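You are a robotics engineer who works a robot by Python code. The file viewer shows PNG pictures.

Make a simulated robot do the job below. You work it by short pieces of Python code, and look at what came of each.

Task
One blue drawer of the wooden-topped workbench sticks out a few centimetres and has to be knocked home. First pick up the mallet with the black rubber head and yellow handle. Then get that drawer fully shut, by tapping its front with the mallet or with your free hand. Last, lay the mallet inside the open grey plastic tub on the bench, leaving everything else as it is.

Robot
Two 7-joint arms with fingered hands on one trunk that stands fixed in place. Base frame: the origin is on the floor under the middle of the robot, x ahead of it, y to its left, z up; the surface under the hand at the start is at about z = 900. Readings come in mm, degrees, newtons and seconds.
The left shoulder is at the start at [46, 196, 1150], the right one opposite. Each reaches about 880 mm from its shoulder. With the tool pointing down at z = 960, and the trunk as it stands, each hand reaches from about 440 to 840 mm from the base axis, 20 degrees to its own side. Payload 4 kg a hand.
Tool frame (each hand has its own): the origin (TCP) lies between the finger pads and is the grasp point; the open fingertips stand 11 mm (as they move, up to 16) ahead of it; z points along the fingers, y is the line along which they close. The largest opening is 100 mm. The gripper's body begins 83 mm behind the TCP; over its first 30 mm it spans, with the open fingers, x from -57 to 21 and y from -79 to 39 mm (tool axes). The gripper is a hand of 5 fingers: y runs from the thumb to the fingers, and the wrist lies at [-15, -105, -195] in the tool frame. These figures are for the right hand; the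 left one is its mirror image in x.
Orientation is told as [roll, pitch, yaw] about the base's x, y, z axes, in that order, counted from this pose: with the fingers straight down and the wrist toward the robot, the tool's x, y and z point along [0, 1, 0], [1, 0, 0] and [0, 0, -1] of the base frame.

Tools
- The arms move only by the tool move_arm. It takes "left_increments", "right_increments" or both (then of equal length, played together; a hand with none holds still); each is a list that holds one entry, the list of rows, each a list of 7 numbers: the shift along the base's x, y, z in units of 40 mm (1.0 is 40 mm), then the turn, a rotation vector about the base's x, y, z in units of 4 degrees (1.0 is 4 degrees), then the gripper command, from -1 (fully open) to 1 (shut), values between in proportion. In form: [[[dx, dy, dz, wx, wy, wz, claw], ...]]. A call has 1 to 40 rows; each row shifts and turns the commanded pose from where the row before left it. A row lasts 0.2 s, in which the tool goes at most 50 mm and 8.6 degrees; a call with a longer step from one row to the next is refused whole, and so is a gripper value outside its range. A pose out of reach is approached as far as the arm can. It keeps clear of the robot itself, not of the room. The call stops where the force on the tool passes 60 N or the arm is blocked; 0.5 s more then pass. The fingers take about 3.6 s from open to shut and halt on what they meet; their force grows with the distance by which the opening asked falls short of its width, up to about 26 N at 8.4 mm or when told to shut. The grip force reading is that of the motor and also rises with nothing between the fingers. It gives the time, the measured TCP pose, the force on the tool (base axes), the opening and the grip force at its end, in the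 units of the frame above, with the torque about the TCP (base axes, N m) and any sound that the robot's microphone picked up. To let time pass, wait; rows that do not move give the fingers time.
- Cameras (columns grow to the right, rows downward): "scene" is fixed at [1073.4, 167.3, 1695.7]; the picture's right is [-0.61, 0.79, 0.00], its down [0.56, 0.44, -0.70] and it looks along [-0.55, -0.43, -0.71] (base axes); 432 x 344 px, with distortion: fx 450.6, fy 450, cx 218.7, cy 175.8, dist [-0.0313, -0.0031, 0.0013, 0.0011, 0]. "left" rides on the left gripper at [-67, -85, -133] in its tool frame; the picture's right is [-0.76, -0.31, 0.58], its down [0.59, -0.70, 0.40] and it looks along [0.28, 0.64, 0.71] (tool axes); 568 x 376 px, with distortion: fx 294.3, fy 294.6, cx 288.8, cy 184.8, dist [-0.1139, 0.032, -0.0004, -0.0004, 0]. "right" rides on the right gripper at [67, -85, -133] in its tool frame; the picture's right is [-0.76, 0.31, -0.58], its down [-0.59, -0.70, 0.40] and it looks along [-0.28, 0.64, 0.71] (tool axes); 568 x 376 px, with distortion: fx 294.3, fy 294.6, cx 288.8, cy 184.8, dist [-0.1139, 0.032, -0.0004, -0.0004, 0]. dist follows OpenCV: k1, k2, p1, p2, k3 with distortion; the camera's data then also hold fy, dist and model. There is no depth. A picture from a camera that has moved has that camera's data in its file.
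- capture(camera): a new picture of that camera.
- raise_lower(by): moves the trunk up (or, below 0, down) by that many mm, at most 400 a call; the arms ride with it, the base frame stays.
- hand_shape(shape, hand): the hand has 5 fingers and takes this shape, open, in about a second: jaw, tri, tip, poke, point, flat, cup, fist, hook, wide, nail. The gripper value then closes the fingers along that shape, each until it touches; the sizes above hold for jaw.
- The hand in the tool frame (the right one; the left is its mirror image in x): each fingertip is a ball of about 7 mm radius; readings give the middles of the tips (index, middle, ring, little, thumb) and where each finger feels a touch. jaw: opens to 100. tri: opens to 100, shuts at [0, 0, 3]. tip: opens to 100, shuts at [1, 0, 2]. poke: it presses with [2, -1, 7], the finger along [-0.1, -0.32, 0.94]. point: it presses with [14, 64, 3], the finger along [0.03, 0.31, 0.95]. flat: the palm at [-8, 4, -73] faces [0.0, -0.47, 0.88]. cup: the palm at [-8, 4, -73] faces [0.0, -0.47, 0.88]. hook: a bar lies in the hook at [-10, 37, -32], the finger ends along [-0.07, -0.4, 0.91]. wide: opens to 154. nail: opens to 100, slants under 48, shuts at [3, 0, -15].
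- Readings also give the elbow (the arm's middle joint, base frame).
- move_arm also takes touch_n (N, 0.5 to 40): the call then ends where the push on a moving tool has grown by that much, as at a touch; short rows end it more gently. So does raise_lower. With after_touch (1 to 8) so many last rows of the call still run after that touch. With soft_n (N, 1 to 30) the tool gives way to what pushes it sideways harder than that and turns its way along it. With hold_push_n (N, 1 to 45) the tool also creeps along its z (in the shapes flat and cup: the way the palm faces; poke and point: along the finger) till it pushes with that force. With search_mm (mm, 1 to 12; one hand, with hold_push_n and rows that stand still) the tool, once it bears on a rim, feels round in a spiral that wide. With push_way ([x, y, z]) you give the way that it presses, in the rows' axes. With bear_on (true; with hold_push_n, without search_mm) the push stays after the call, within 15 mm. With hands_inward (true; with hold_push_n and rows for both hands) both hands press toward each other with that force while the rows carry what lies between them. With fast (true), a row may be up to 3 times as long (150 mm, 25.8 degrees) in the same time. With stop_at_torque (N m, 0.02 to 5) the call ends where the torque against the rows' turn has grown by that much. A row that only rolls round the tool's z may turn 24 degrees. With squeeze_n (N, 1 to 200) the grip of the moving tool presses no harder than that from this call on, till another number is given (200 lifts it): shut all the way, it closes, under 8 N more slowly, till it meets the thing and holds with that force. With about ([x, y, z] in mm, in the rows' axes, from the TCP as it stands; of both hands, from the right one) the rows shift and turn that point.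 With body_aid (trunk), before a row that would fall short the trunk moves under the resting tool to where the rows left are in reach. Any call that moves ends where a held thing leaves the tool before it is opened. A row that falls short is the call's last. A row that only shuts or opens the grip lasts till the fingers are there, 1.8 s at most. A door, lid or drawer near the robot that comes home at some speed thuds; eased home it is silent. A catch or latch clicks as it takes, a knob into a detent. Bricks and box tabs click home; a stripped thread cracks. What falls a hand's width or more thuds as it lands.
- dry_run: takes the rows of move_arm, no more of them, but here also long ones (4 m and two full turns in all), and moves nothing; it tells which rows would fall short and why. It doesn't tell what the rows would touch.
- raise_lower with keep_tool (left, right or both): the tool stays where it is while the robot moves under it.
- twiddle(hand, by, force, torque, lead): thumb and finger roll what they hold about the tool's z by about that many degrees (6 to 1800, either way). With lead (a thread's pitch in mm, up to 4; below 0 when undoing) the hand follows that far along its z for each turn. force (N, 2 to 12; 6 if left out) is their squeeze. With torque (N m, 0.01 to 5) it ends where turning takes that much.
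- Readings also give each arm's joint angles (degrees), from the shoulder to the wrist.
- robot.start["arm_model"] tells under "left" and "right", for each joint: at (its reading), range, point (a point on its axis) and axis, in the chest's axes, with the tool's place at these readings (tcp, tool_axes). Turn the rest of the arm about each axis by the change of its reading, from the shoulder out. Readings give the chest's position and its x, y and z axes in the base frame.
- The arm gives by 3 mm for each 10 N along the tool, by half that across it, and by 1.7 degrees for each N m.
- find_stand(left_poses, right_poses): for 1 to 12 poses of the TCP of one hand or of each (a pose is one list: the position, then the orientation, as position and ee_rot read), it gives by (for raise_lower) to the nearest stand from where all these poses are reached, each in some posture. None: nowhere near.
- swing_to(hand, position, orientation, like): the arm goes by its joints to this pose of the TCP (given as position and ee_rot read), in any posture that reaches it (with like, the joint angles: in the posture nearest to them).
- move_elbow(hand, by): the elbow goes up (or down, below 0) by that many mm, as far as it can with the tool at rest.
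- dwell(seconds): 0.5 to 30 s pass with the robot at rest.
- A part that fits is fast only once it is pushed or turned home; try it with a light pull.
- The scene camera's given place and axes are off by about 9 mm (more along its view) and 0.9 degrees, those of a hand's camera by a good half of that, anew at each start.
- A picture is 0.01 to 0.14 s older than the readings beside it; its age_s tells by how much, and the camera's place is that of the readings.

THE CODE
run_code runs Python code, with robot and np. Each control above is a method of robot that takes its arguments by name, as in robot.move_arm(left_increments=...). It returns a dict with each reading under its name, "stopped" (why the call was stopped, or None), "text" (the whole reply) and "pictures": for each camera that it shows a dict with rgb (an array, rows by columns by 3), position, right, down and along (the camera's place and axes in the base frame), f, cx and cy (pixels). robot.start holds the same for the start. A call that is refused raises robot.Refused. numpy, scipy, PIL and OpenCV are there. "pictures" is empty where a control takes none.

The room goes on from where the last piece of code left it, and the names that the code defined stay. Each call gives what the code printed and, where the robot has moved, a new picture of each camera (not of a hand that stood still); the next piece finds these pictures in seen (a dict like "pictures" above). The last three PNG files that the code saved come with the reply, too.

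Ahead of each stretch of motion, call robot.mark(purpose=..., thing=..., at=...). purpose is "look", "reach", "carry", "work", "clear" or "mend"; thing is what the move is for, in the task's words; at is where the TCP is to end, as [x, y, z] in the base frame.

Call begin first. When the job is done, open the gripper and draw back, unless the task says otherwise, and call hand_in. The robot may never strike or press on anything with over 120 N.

Request:
begin()

```text
The code runs in /workdir/runs/start0.
clock: 0.0
left_position: [610.4, 68.1, 1195.9]
left_ee_rot: [0.1, 0.1, 0.0]
left_ft_force: [-0.8, -0.4, 0.3]
left_moment: [0.0, 0.02, -0.03]
left_grip_width: 100.0
left_finger_force: 0.0
left_shape: jaw
left_fingertips: [[-7.1, 55.3, -0.2], [10.8, 57.4, 4.0], [27.9, 58.1, -0.1], [42.5, 52.5, -20.9], [-0.1, -57.7, 2.7]]
left_joint angles: [92.5, 14.2, -40.0, 84.1, 42.9, -115.2, 41.1]
left_elbow: [383.2, 263.0, 1159.3]
right_position: [427.3, -381.4, 1161.1]
right_ee_rot: [0.0, 0.0, 0.1]
right_ft_force: [1.0, -0.1, -0.1]
right_moment: [0.02, 0.0, -0.02]
right_grip_width: 99.8
right_finger_force: 0.1
right_shape: jaw
right_fingertips: [[6.1, 54.8, 0.4], [-10.7, 56.6, 4.3], [-27.9, 58.0, 0.2], [-42.7, 53.4, -21.0], [0.2, -57.7, 3.1]]
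right_joint angles: [64.4, 75.4, -13.5, 116.8, 81.9, -104.4, 30.3]
right_elbow: [144.3, -527.2, 1129.4]
trunk travel left (down, up): [-348.0, 398.0]
chest position: [27.2, 0.3, 1151.1]
chest axes: [[0.9961, -0.0001, -0.0878], [0.0001, 1.0, 0.0001], [0.0878, -0.0001, 0.9961]]
at 0 s; pictures: scene, right, left
```

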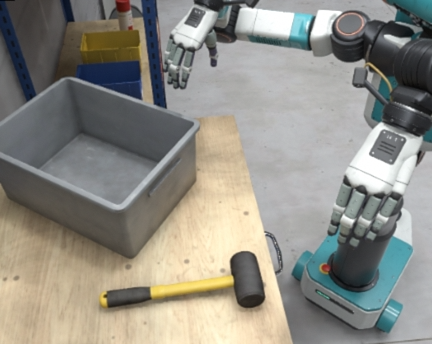

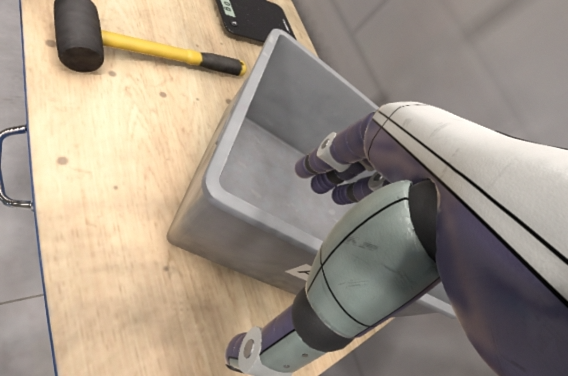

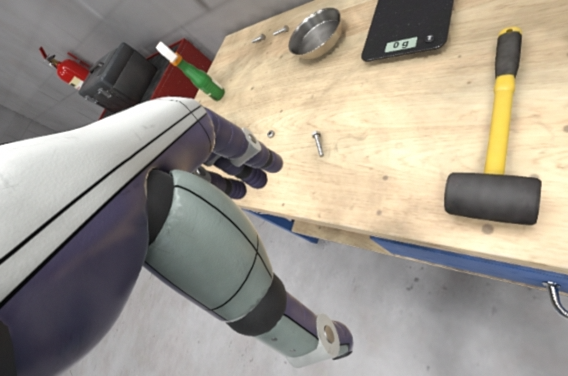

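```python
from PIL import Image
import cv2
S=robot.start
print(S.keys())
for k,p in S['pictures'].items():
    print(k,{a:(b if a!='rgb' else b.shape) for a,b in p.items()})
    im=Image.fromarray(p['rgb']); im.resize((im.width*3,im.height*3),Image.BICUBIC).save(f'{k}0.png')
print(S['arm_model'])
```

```text
dict_keys(['stopped', 'text', 'clock', 'left_position', 'left_ee_rot', 'left_ft_force', 'left_moment', 'left_grip_width', 'left_finger_force', 'left_shape', 'left_fingertips', 'left_joint angles', 'left_elbow', 'right_position', 'right_ee_rot', 'right_ft_force', 'right_moment', 'right_grip_width', 'right_finger_force', 'right_shape', 'right_fingertips', 'right_joint angles', 'right_elbow', 'trunk travel left (down, up)', 'chest position', 'chest axes', 'pictures', 'arm_model'])
scene {'position': array([1073.4,  167.3, 1695.7]), 'right': array([-0.6133,  0.7898,  0.    ]), 'down': array([ 0.5642,  0.4381, -0.6998]), 'along': array([-0.5528, -0.4292, -0.7143]), 'f': 450.6, 'cx': 218.7, 'cy': 175.8, 'fy': 450.0, 'dist': array([-0.0313, -0.0031,  0.0013,  0.0011,  0.    ]), 'model': 'radial', 'age_s': 0.03, 'rgb': (344, 432, 3)}
right {'position': array([ 340.5, -317.3, 1294.9]), 'right': array([ 0.3068, -0.7572,  0.5766]), 'down': array([-0.7032, -0.5886, -0.3989]), 'along': array([ 0.6415, -0.2832, -0.713 ]), 'f': 294.3, 'cx': 288.8, 'cy': 184.8, 'fy': 294.6, 'dist': array([-0.1139,  0.032 , -0.0004, -0.0004,  0.    ]), 'model': 'radial', 'age_s': 0.038, 'rgb': (376, 568, 3)}
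left {'position': array([5.2560e+02, 5.0000e-01, 1.3285e+03]), 'right': array([-0.3081, -0.7576, -0.5755]), 'down': array([-0.7048,  0.5881, -0.3968]), 'along': array([ 0.639 ,  0.2834, -0.7151]), 'f': 294.3, 'cx': 288.8, 'cy': 184.8, 'fy': 294.6, 'dist': array([-0.1139,  0.032 , -0.0004, -0.0004,  0.    ]), 'model': 'radial', 'age_s': 0.03, 'rgb': (376, 568, 3)}
{'left': {'at': [92.48, 14.22, -40.03, 84.15, 42.88, -115.17, 41.15], 'range': [[-66.0, 170.0], [-23.0, 147.0], [-147.0, 147.0], [2.0, 144.0], [-164.0, 164.0], [-115.0, 115.0], [-172.0, 172.0]], 'point': [[19.5, 125.3, 0.3], [19.5, 196.3, 0.2], [119.2, 221.6, 4.6], [355.6, 261.7, 38.3], [407.1, 210.7, 115.4], [455.0, 82.5, 281.8], [491.8, 82.5, 240.9]], 'axis': [[0.0, -1.0, 0.0001], [-0.0437, 0.0001, 0.999], [-0.9684, -0.2456, -0.0423], [0.216, -0.7423, -0.6343], [-0.2224, 0.5951, -0.7723], [-0.4887, -0.7535, -0.4399], [-0.6689, -0.0001, 0.7433]], 'slides': [False, False, False, False, False, False, False], 'tcp': [576.8, 67.5, 96.7], 'tool_axes': [[-0.0005, 1.0, -0.0004], [0.9962, 0.0005, 0.0869], [0.0869, -0.0003, -0.9962]]}, 'right': {'at': [64.39, 75.36, -13.53, 116.79, 81.92, -104.42, 30.32], 'range': [[-66.0, 170.0], [-23.0, 147.0], [-147.0, 147.0], [2.0, 144.0], [-164.0, 164.0], [-115.0, 115.0], [-172.0, 172.0]], 'point': [[19.5, -125.1, 0.3], [19.5, -196.1, 0.3], [43.0, -295.7, -10.9], [116.7, -526.3, -13.4], [177.5, -502.2, 69.8], [275.4, -396.9, 230.2], [312.2, -396.9, 189.4]], 'axis': [[0.0, -1.0, 0.0001], [-0.4318, -0.0001, -0.902], [0.2279, -0.9676, -0.109], [-0.7474, -0.2456, 0.6172], [0.4543, 0.4889, 0.7447], [0.3748, -0.8632, 0.3381], [0.6695, -0.0002, -0.7428]], 'slides': [False, False, False, False, False, False, False], 'tcp': [397.2, -381.9, 45.2], 'tool_axes': [[0.0002, 1.0, -0.0001], [0.9961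, -0.0002, 0.0877], [0.0877, -0.0001, -0.9961]]}}
at 0 s; pictures: scene0.png, right0.png, left0.png
```

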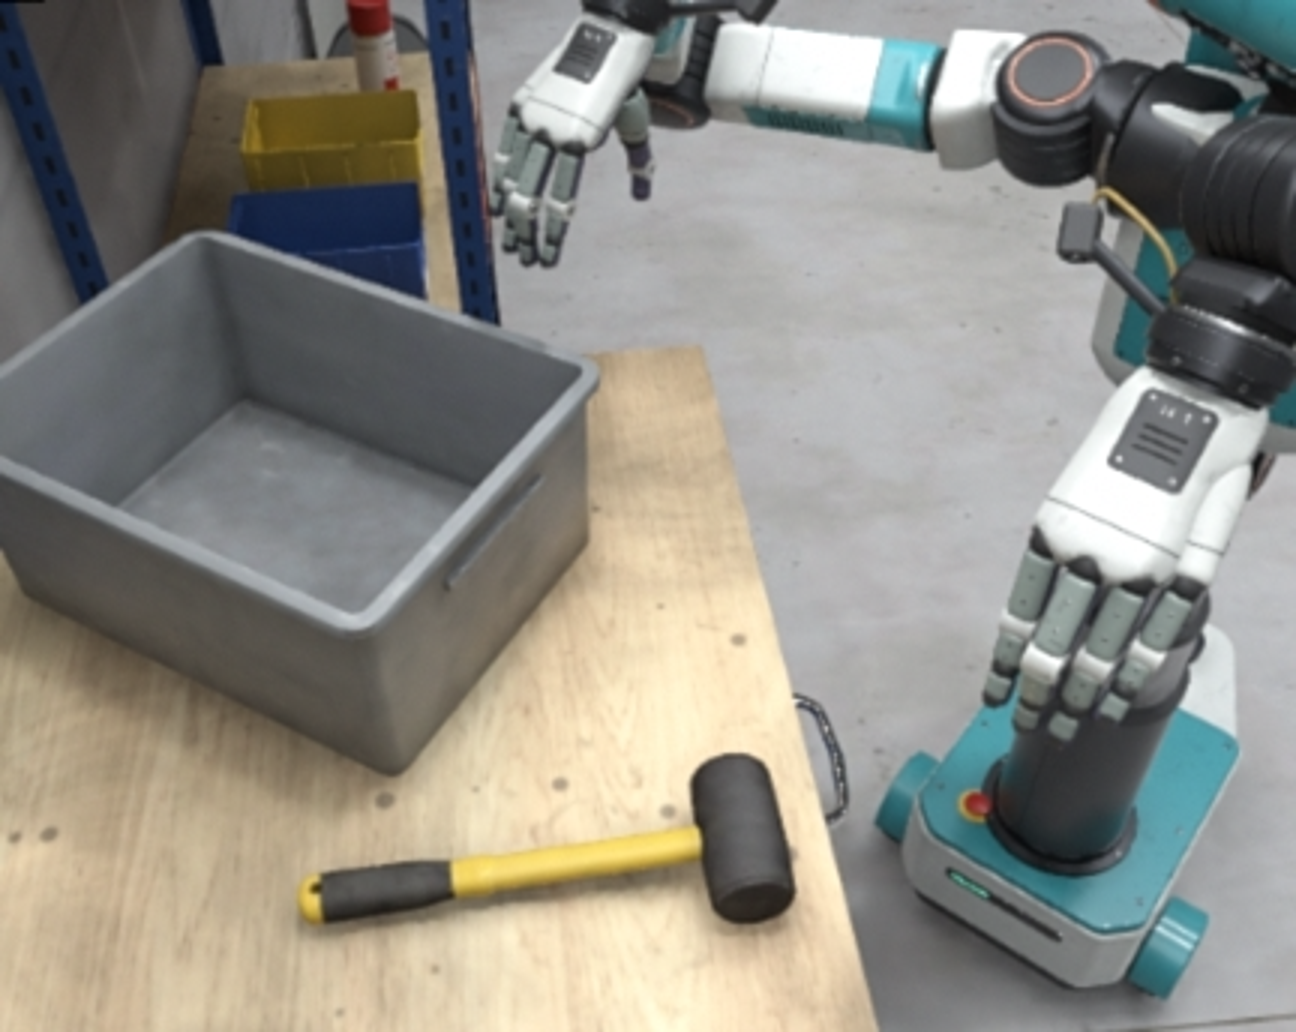

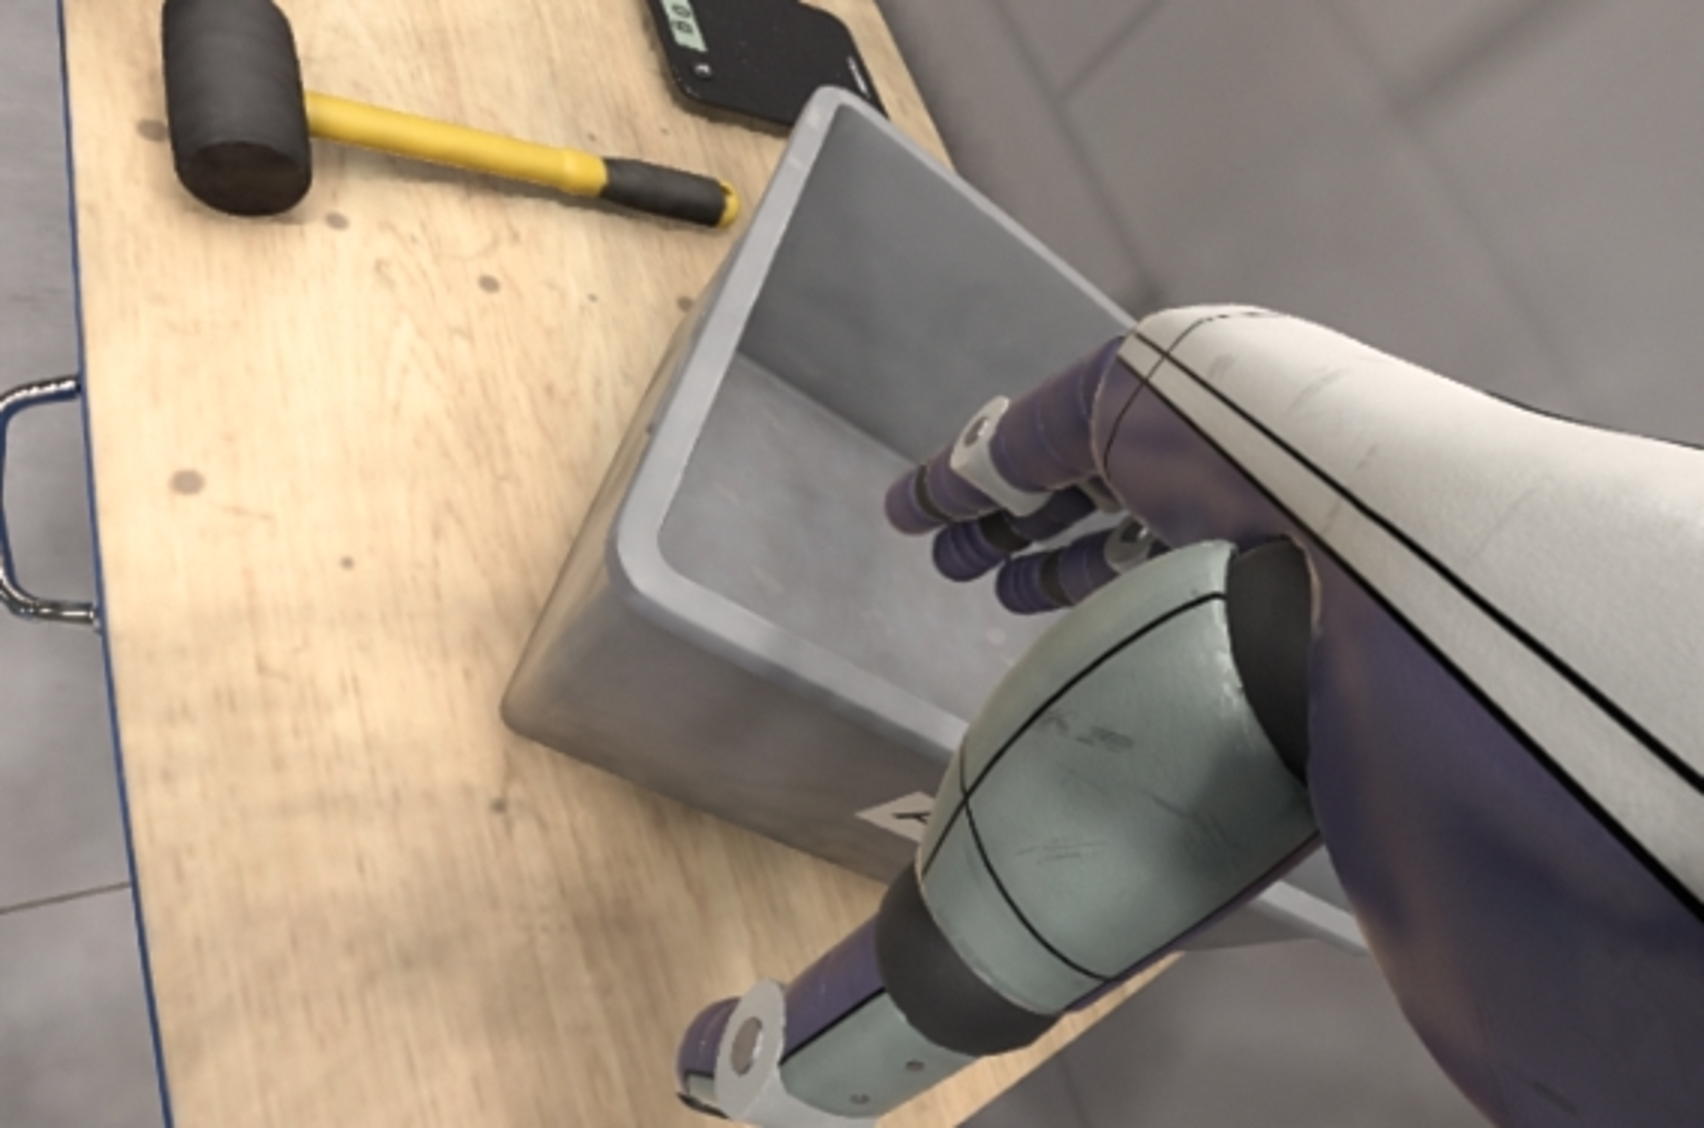

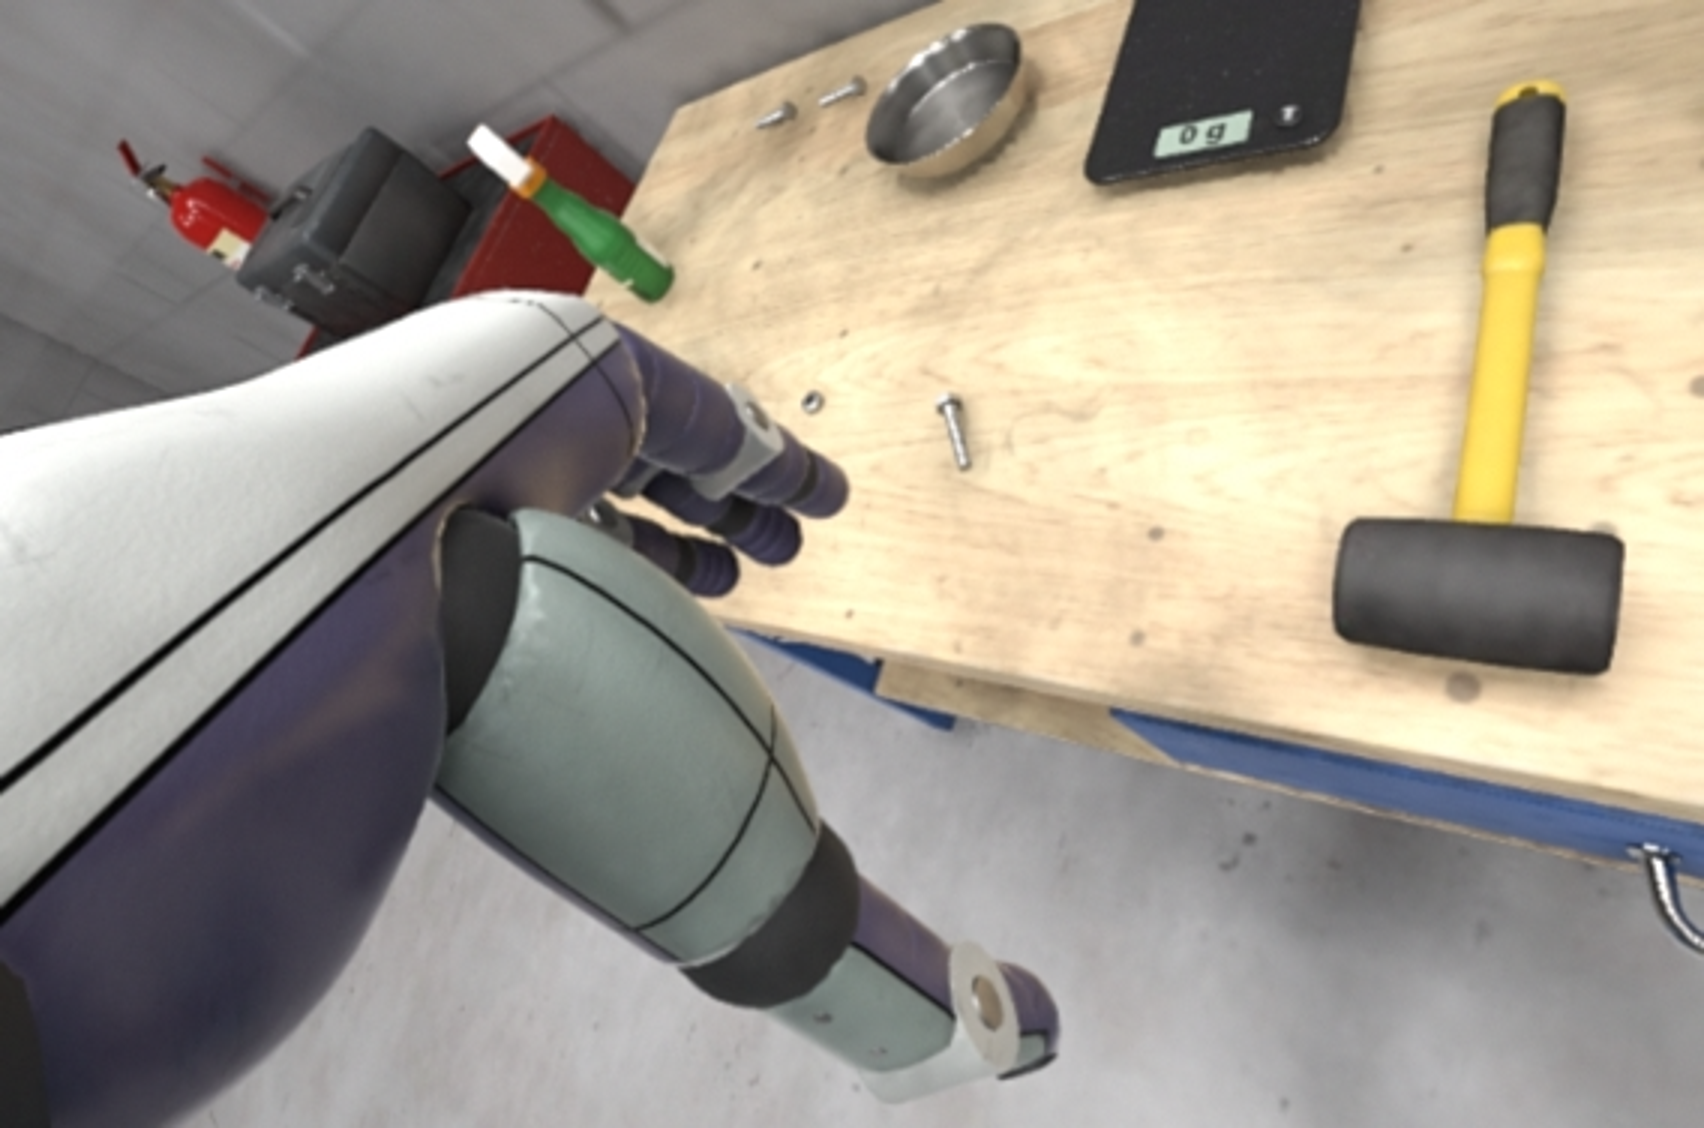

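```python
from scipy.spatial.transform import Rotation as Rot
np.set_printoptions(precision=1,suppress=True)
def K(p): return np.array([[p['f'],0,p['cx']],[0,p.get('fy',p['f']),p['cy']],[0,0,1.]])
def ray(p,u,v):
    n=cv2.undistortPointsIter(np.array([[[u,v]]],float),K(p),np.array(p['dist'],float),None,None,(3,100,1e-9))[0,0]
    d=n[0]*np.array(p['right'])+n[1]*np.array(p['down'])+np.array(p['along'])
    return np.array(p['position'],float),d/np.linalg.norm(d)
def onz(p,u,v,z):
    o,d=ray(p,u,v); return o+d*(z-o[2])/d[2]
def proj(p,X):
    X=np.atleast_2d(np.array(X,float))-np.array(p['position'])
    C=np.stack([X@np.array(p['right']),X@np.array(p['down']),X@np.array(p['along'])],1)
    return cv2.projectPoints(C,np.zeros(3),np.zeros(3),K(p),np.array(p['dist'],float))[0][:,0]
def tri(obs):
    A=np.zeros((3,3));b=np.zeros(3);R=[]
    for p,u,v in obs:
        o,d=ray(p,u,v);M=np.eye(3)-np.outer(d,d);A+=M;b+=M@o;R.append((o,M))
    X=np.linalg.solve(A,b); return X,[round(float(np.linalg.norm(M@(X-o))),1) for o,M in R]
P0=S['pictures'];sc,rc,lc=P0['scene'],P0['right'],P0['left']
def s3(p,u,v): return (p,(u-1)/3,(v-1)/3)
print('knot A',tri([s3(sc,738,638),s3(rc,187,482)]))
print('knot B',tri([s3(sc,560,784),s3(rc,489,284)]))
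print('knot C',tri([s3(sc,668,811),s3(rc,337,220),s3(lc,1604,530)]))
print('knot D',tri([s3(sc,385,800),s3(rc,686,302)]))
print('knot E',tri([s3(rc,150,129),s3(lc,1463,687)]))
print('handle end',tri([s3(sc,300,898),s3(rc,738,205),s3(lc,1532,85)]))
print('grip start',tri([s3(sc,453,878),s3(rc,605,177),s3(lc,1517,230)]))
print('neck',tri([s3(sc,700,843),s3(rc,308,113),s3(lc,1484,522)]))
print('head centre',tri([s3(sc,742,836),s3(rc,235,95),s3(lc,1478,594)]))
print('drawer handle foot L',tri([s3(rc,80,385),s3(lc,1650,852)]))
for n,pts in dict(sc=[(704,347),(790,680),(876,1030)],rc=[(62,0),(85,380),(105,630),(172,1120)],lc=[(730,615),(1100,688),(1700,805)]).items():
    for u,v in pts: print(n,'edge',onz(*s3(eval(n),u,v),900))
print('tub near corner rim',tri([s3(sc,597,368),s3(rc,615,570)]))
print('tub left corner rim',tri([s3(sc,355,632),s3(rc,826,90)]))
print('tub bottom',onz(*s3(sc,395,773),900),onz(*s3(sc,588,545),900),onz(*s3(rc,503,715),900),onz(*s3(sc,22,592),900))
```

```text
knot A (array([ 502.5, -187.3,  892.8]), [7.7, 7.7])
knot B (array([ 690.9, -208.7,  894.3]), [5.7, 5.7])
knot C (array([ 660.1, -138.6,  898.4]), [5.8, 9.6, 7.0])
knot D (array([ 777.9, -295.5,  896.8]), [4.2, 4.2])
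knot E (array([628.6, -53.8, 909.2]), [6.6, 6.6])
handle end (array([ 867.2, -282.2,  915.7]), [4.7, 5.8, 8.7])
grip start (array([ 797.2, -212.7,  918.3]), [4.2, 6.3, 7.9])
neck (array([681.4, -98.5, 925.9]), [4.8, 9.0, 7.9])
head centre (array([659. , -77.2, 927.2]), [7.1, 10.3, 6.6])
drawer handle foot L (array([549.5, -83.2, 804.3]), [6.7, 6.7])
sc edge [ 239.5 -423.8  900. ]
sc edge [ 521.7 -136.1  900. ]
sc edge [712.7  55.  900. ]
rc edge [658.9  28.4 900. ]
rc edge [ 506.7 -126.2  900. ]
rc edge [ 429.7 -204.   900. ]
rc edge [ 308.8 -328.2  900. ]
lc edge [945.8 290.6 900. ]
lc edge [733.3  79.3 900. ]
lc edge [555.5 -94.9 900. ]
tub near corner rim (array([ 482.7, -341.1, 1067.3]), [5.3, 5.3])
tub left corner rim (array([ 771.8, -290.3, 1073.9]), [5.0, 5.0])
tub bottom [ 760.2 -308.6  900. ] [ 507.1 -343.6  900. ] [ 486.9 -345.   900. ] [ 822.7 -666.2  900. ]
at 0 s; pictures: none, as the robot has not moved
```

```python
def avgcap(cam,n=6):
    ps=[robot.capture(camera=cam)['pictures'][cam] for _ in range(n)]
    p=dict(ps[-1]); p['rgb']=np.mean([q['rgb'].astype(float) for q in ps],0).round().astype(np.uint8); return p
sc,rc,lc=avgcap('scene'),avgcap('right'),avgcap('left')
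from PIL import ImageDraw
def crop(p,box,s,name=None,pts=None,step=20):
    x0,y0,x1,y1=box
    im=Image.fromarray(p['rgb']).crop(box).resize(((x1-x0)*s,(y1-y0)*s),Image.BICUBIC); d=ImageDraw.Draw(im)
    for x in range((x0//step+1)*step,x1,step):
        X=(x-x0+.5)*s; d.line([X,0,X,8],fill=(255,0,0)); d.text((X+2,8),str(x),fill=(255,0,0))
    for y in range((y0//step+1)*step,y1,step):
        Y=(y-y0+.5)*s; d.line([0,Y,8,Y],fill=(255,0,0)); d.text((10,Y-4),str(y),fill=(255,0,0))
    if pts is not None:
        for u,v in pts:
            X=(u-x0+.5)*s;Y=(v-y0+.5)*s; d.ellipse([X-3,Y-3,X+3,Y+3],fill=(255,0,255))
    if name: im.save(name)
    return im
R0=np.array([[0,1,0],[1,0,0],[0,0,-1.]]).T
def Rtool(rpy): return Rot.from_euler('xyz',rpy,degrees=True).as_matrix()@R0
def tips(r,h): return np.array(r[h+'_position'])+np.array(r[h+'_fingertips'])@Rtool(r[h+'_ee_rot']).T
T=np.vstack([tips(S,'left'),tips(S,'right')])
print(proj(sc,T)); print(proj(rc,T[5:])); print(proj(lc,T[:5]))
crop(sc,(140,30,400,270),5,'a.png',proj(sc,T))
crop(rc,(200,110,420,376),5,'b.png',proj(rc,T[5:]))
crop(lc,(180,110,400,376),5,'c.png',proj(lc,T[:5]))
```

```text
[[337.7 228.1]
 [348.1 237.2]
 [359.9 242. ]
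 [375.4 235.4]
 [375.8 185.2]
 [187.3  82. ]
 [180.8  81.2]
 [174.2  77. ]
 [169.7  65.2]
 [218.   59.7]]
[[303.2 167.5]
 [317.9 182.3]
 [339.1 192.6]
 [374.2 198.1]
 [243.1 337. ]]
[[270.2 169.3]
 [254.6 185. ]
 [233.7 195.9]
 [198.9 202.8]
 [327.9 343.4]]
at 0 s; pictures: a.png, b.png, c.png
```

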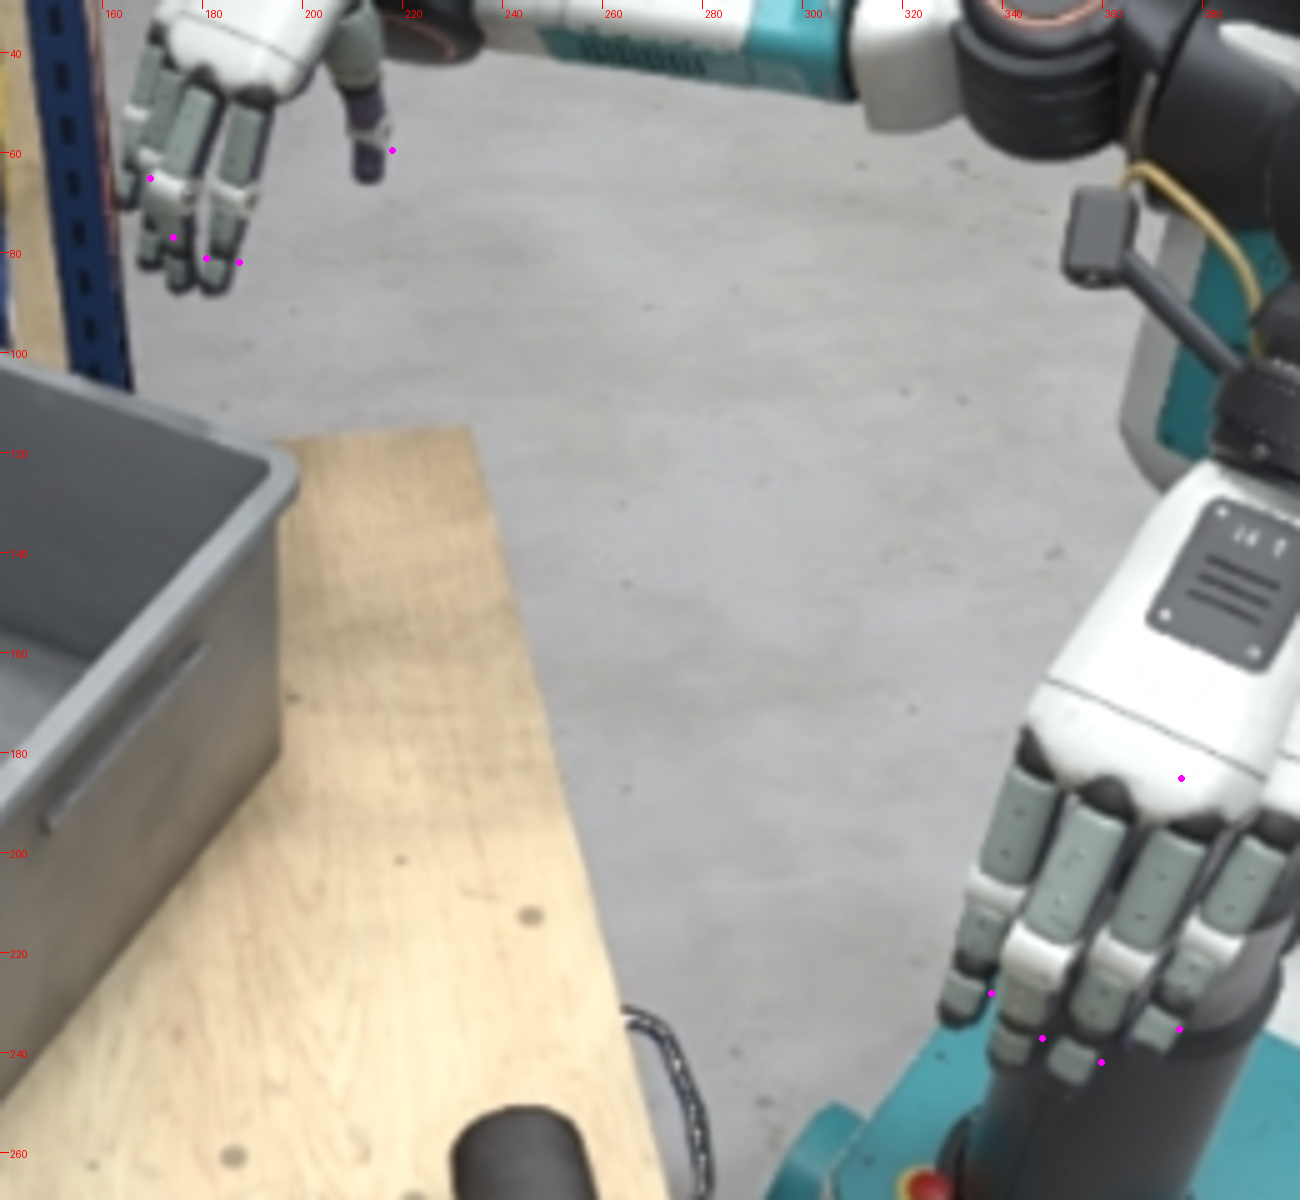

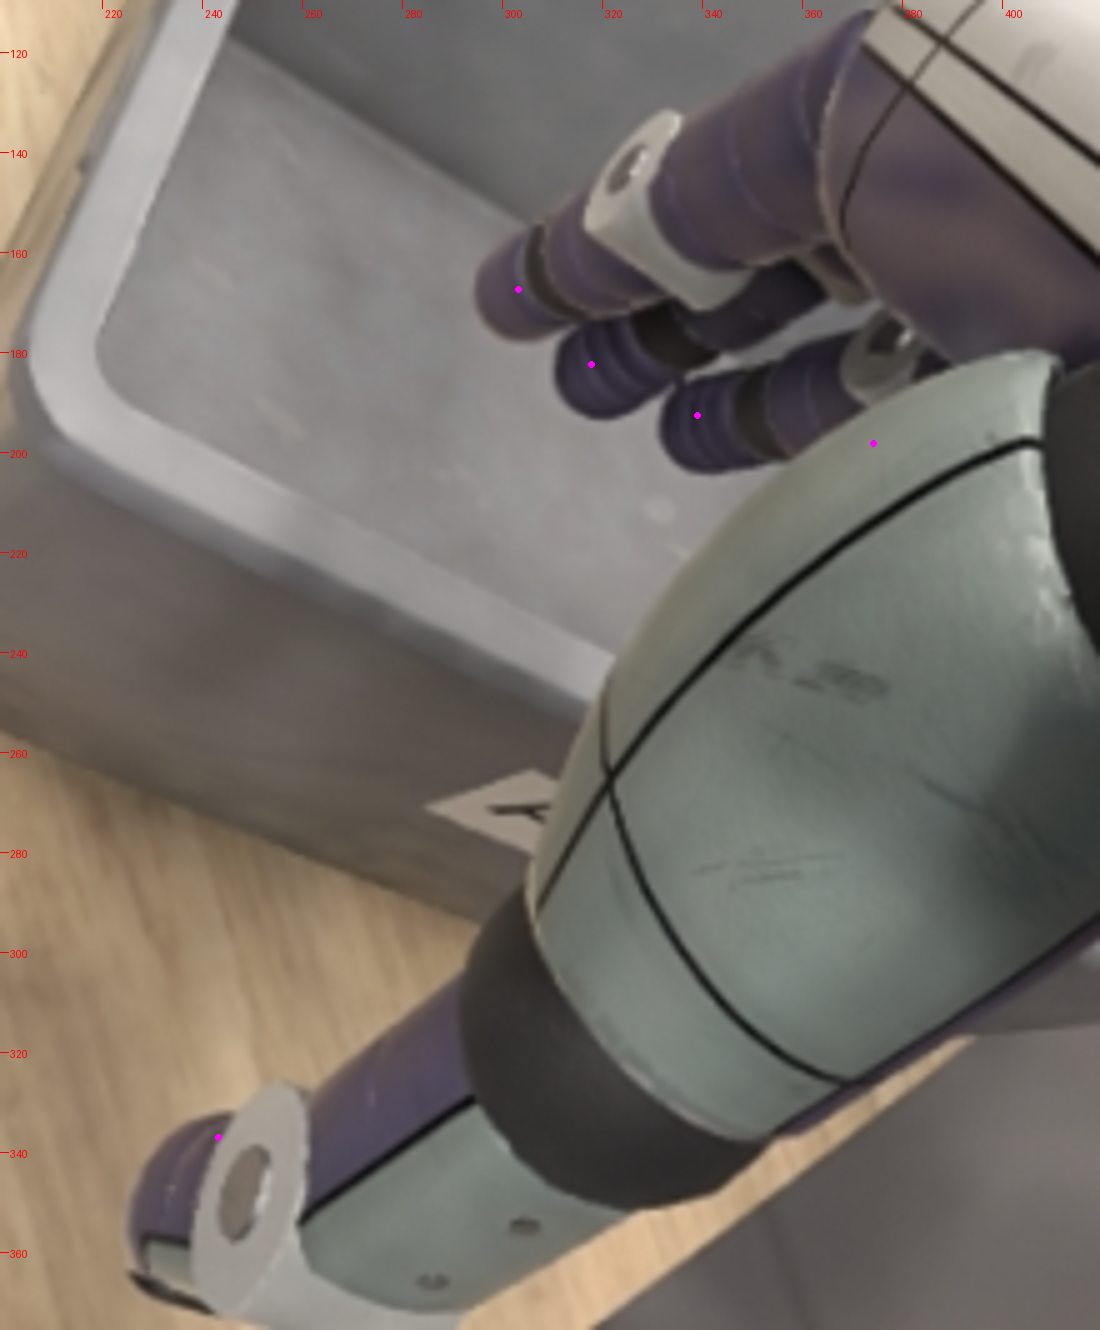

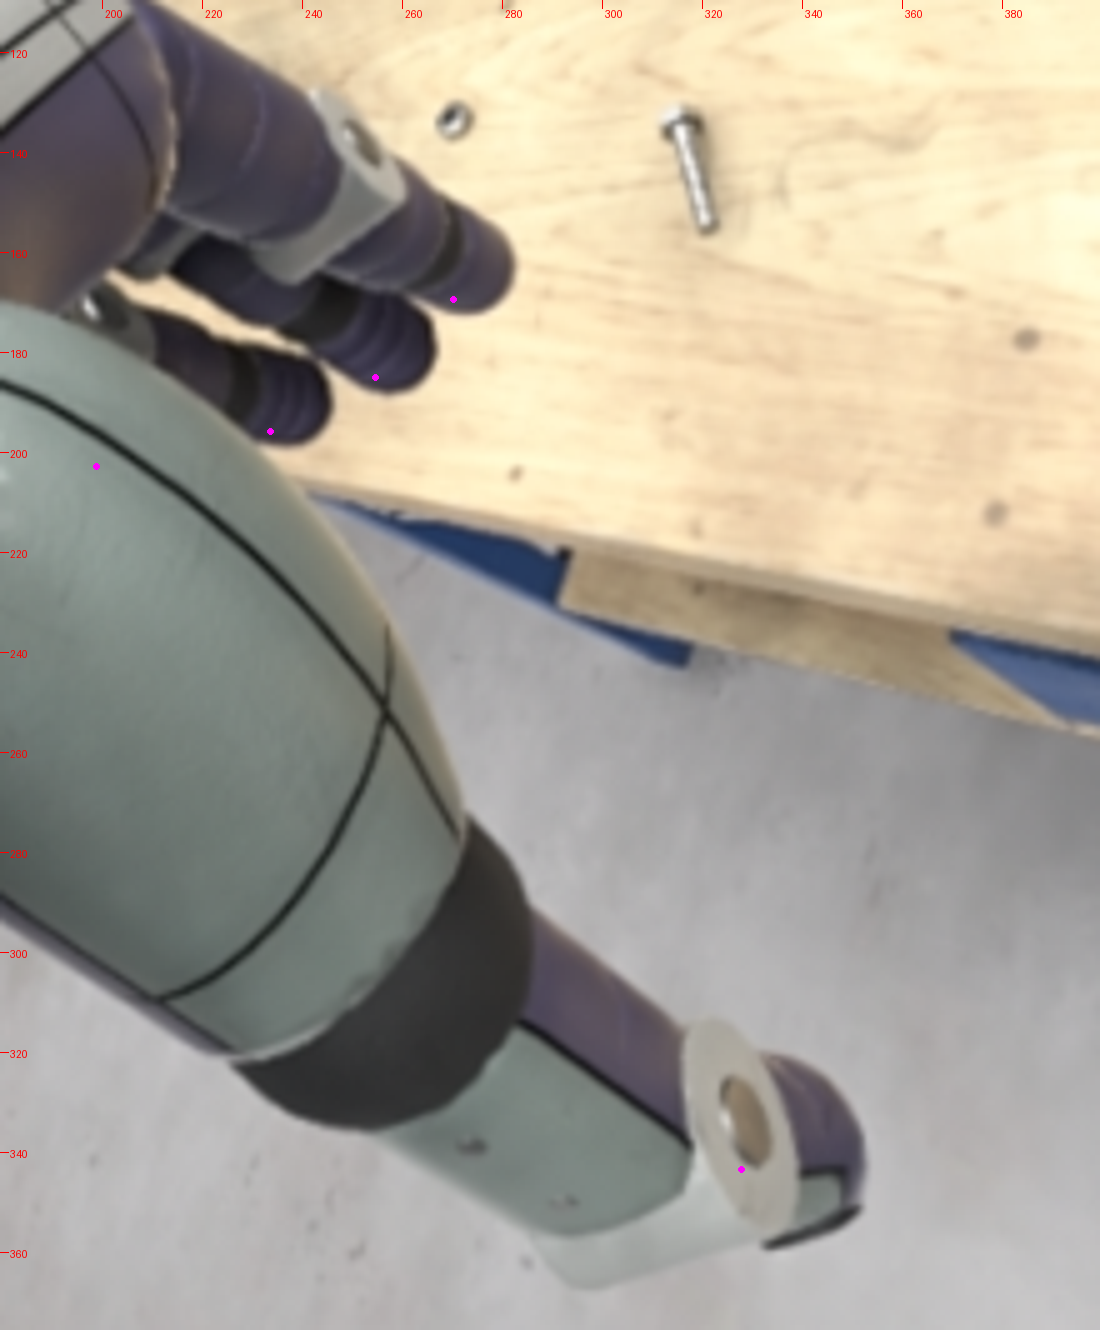

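```python
crop(sc,(80,150,300,344),6,'a.png')
crop(rc,(0,0,280,280),5,'b.png')
crop(lc,(350,0,568,320),5,'c.png')
```

```text
at 0 s; pictures: a.png, b.png, c.png
```

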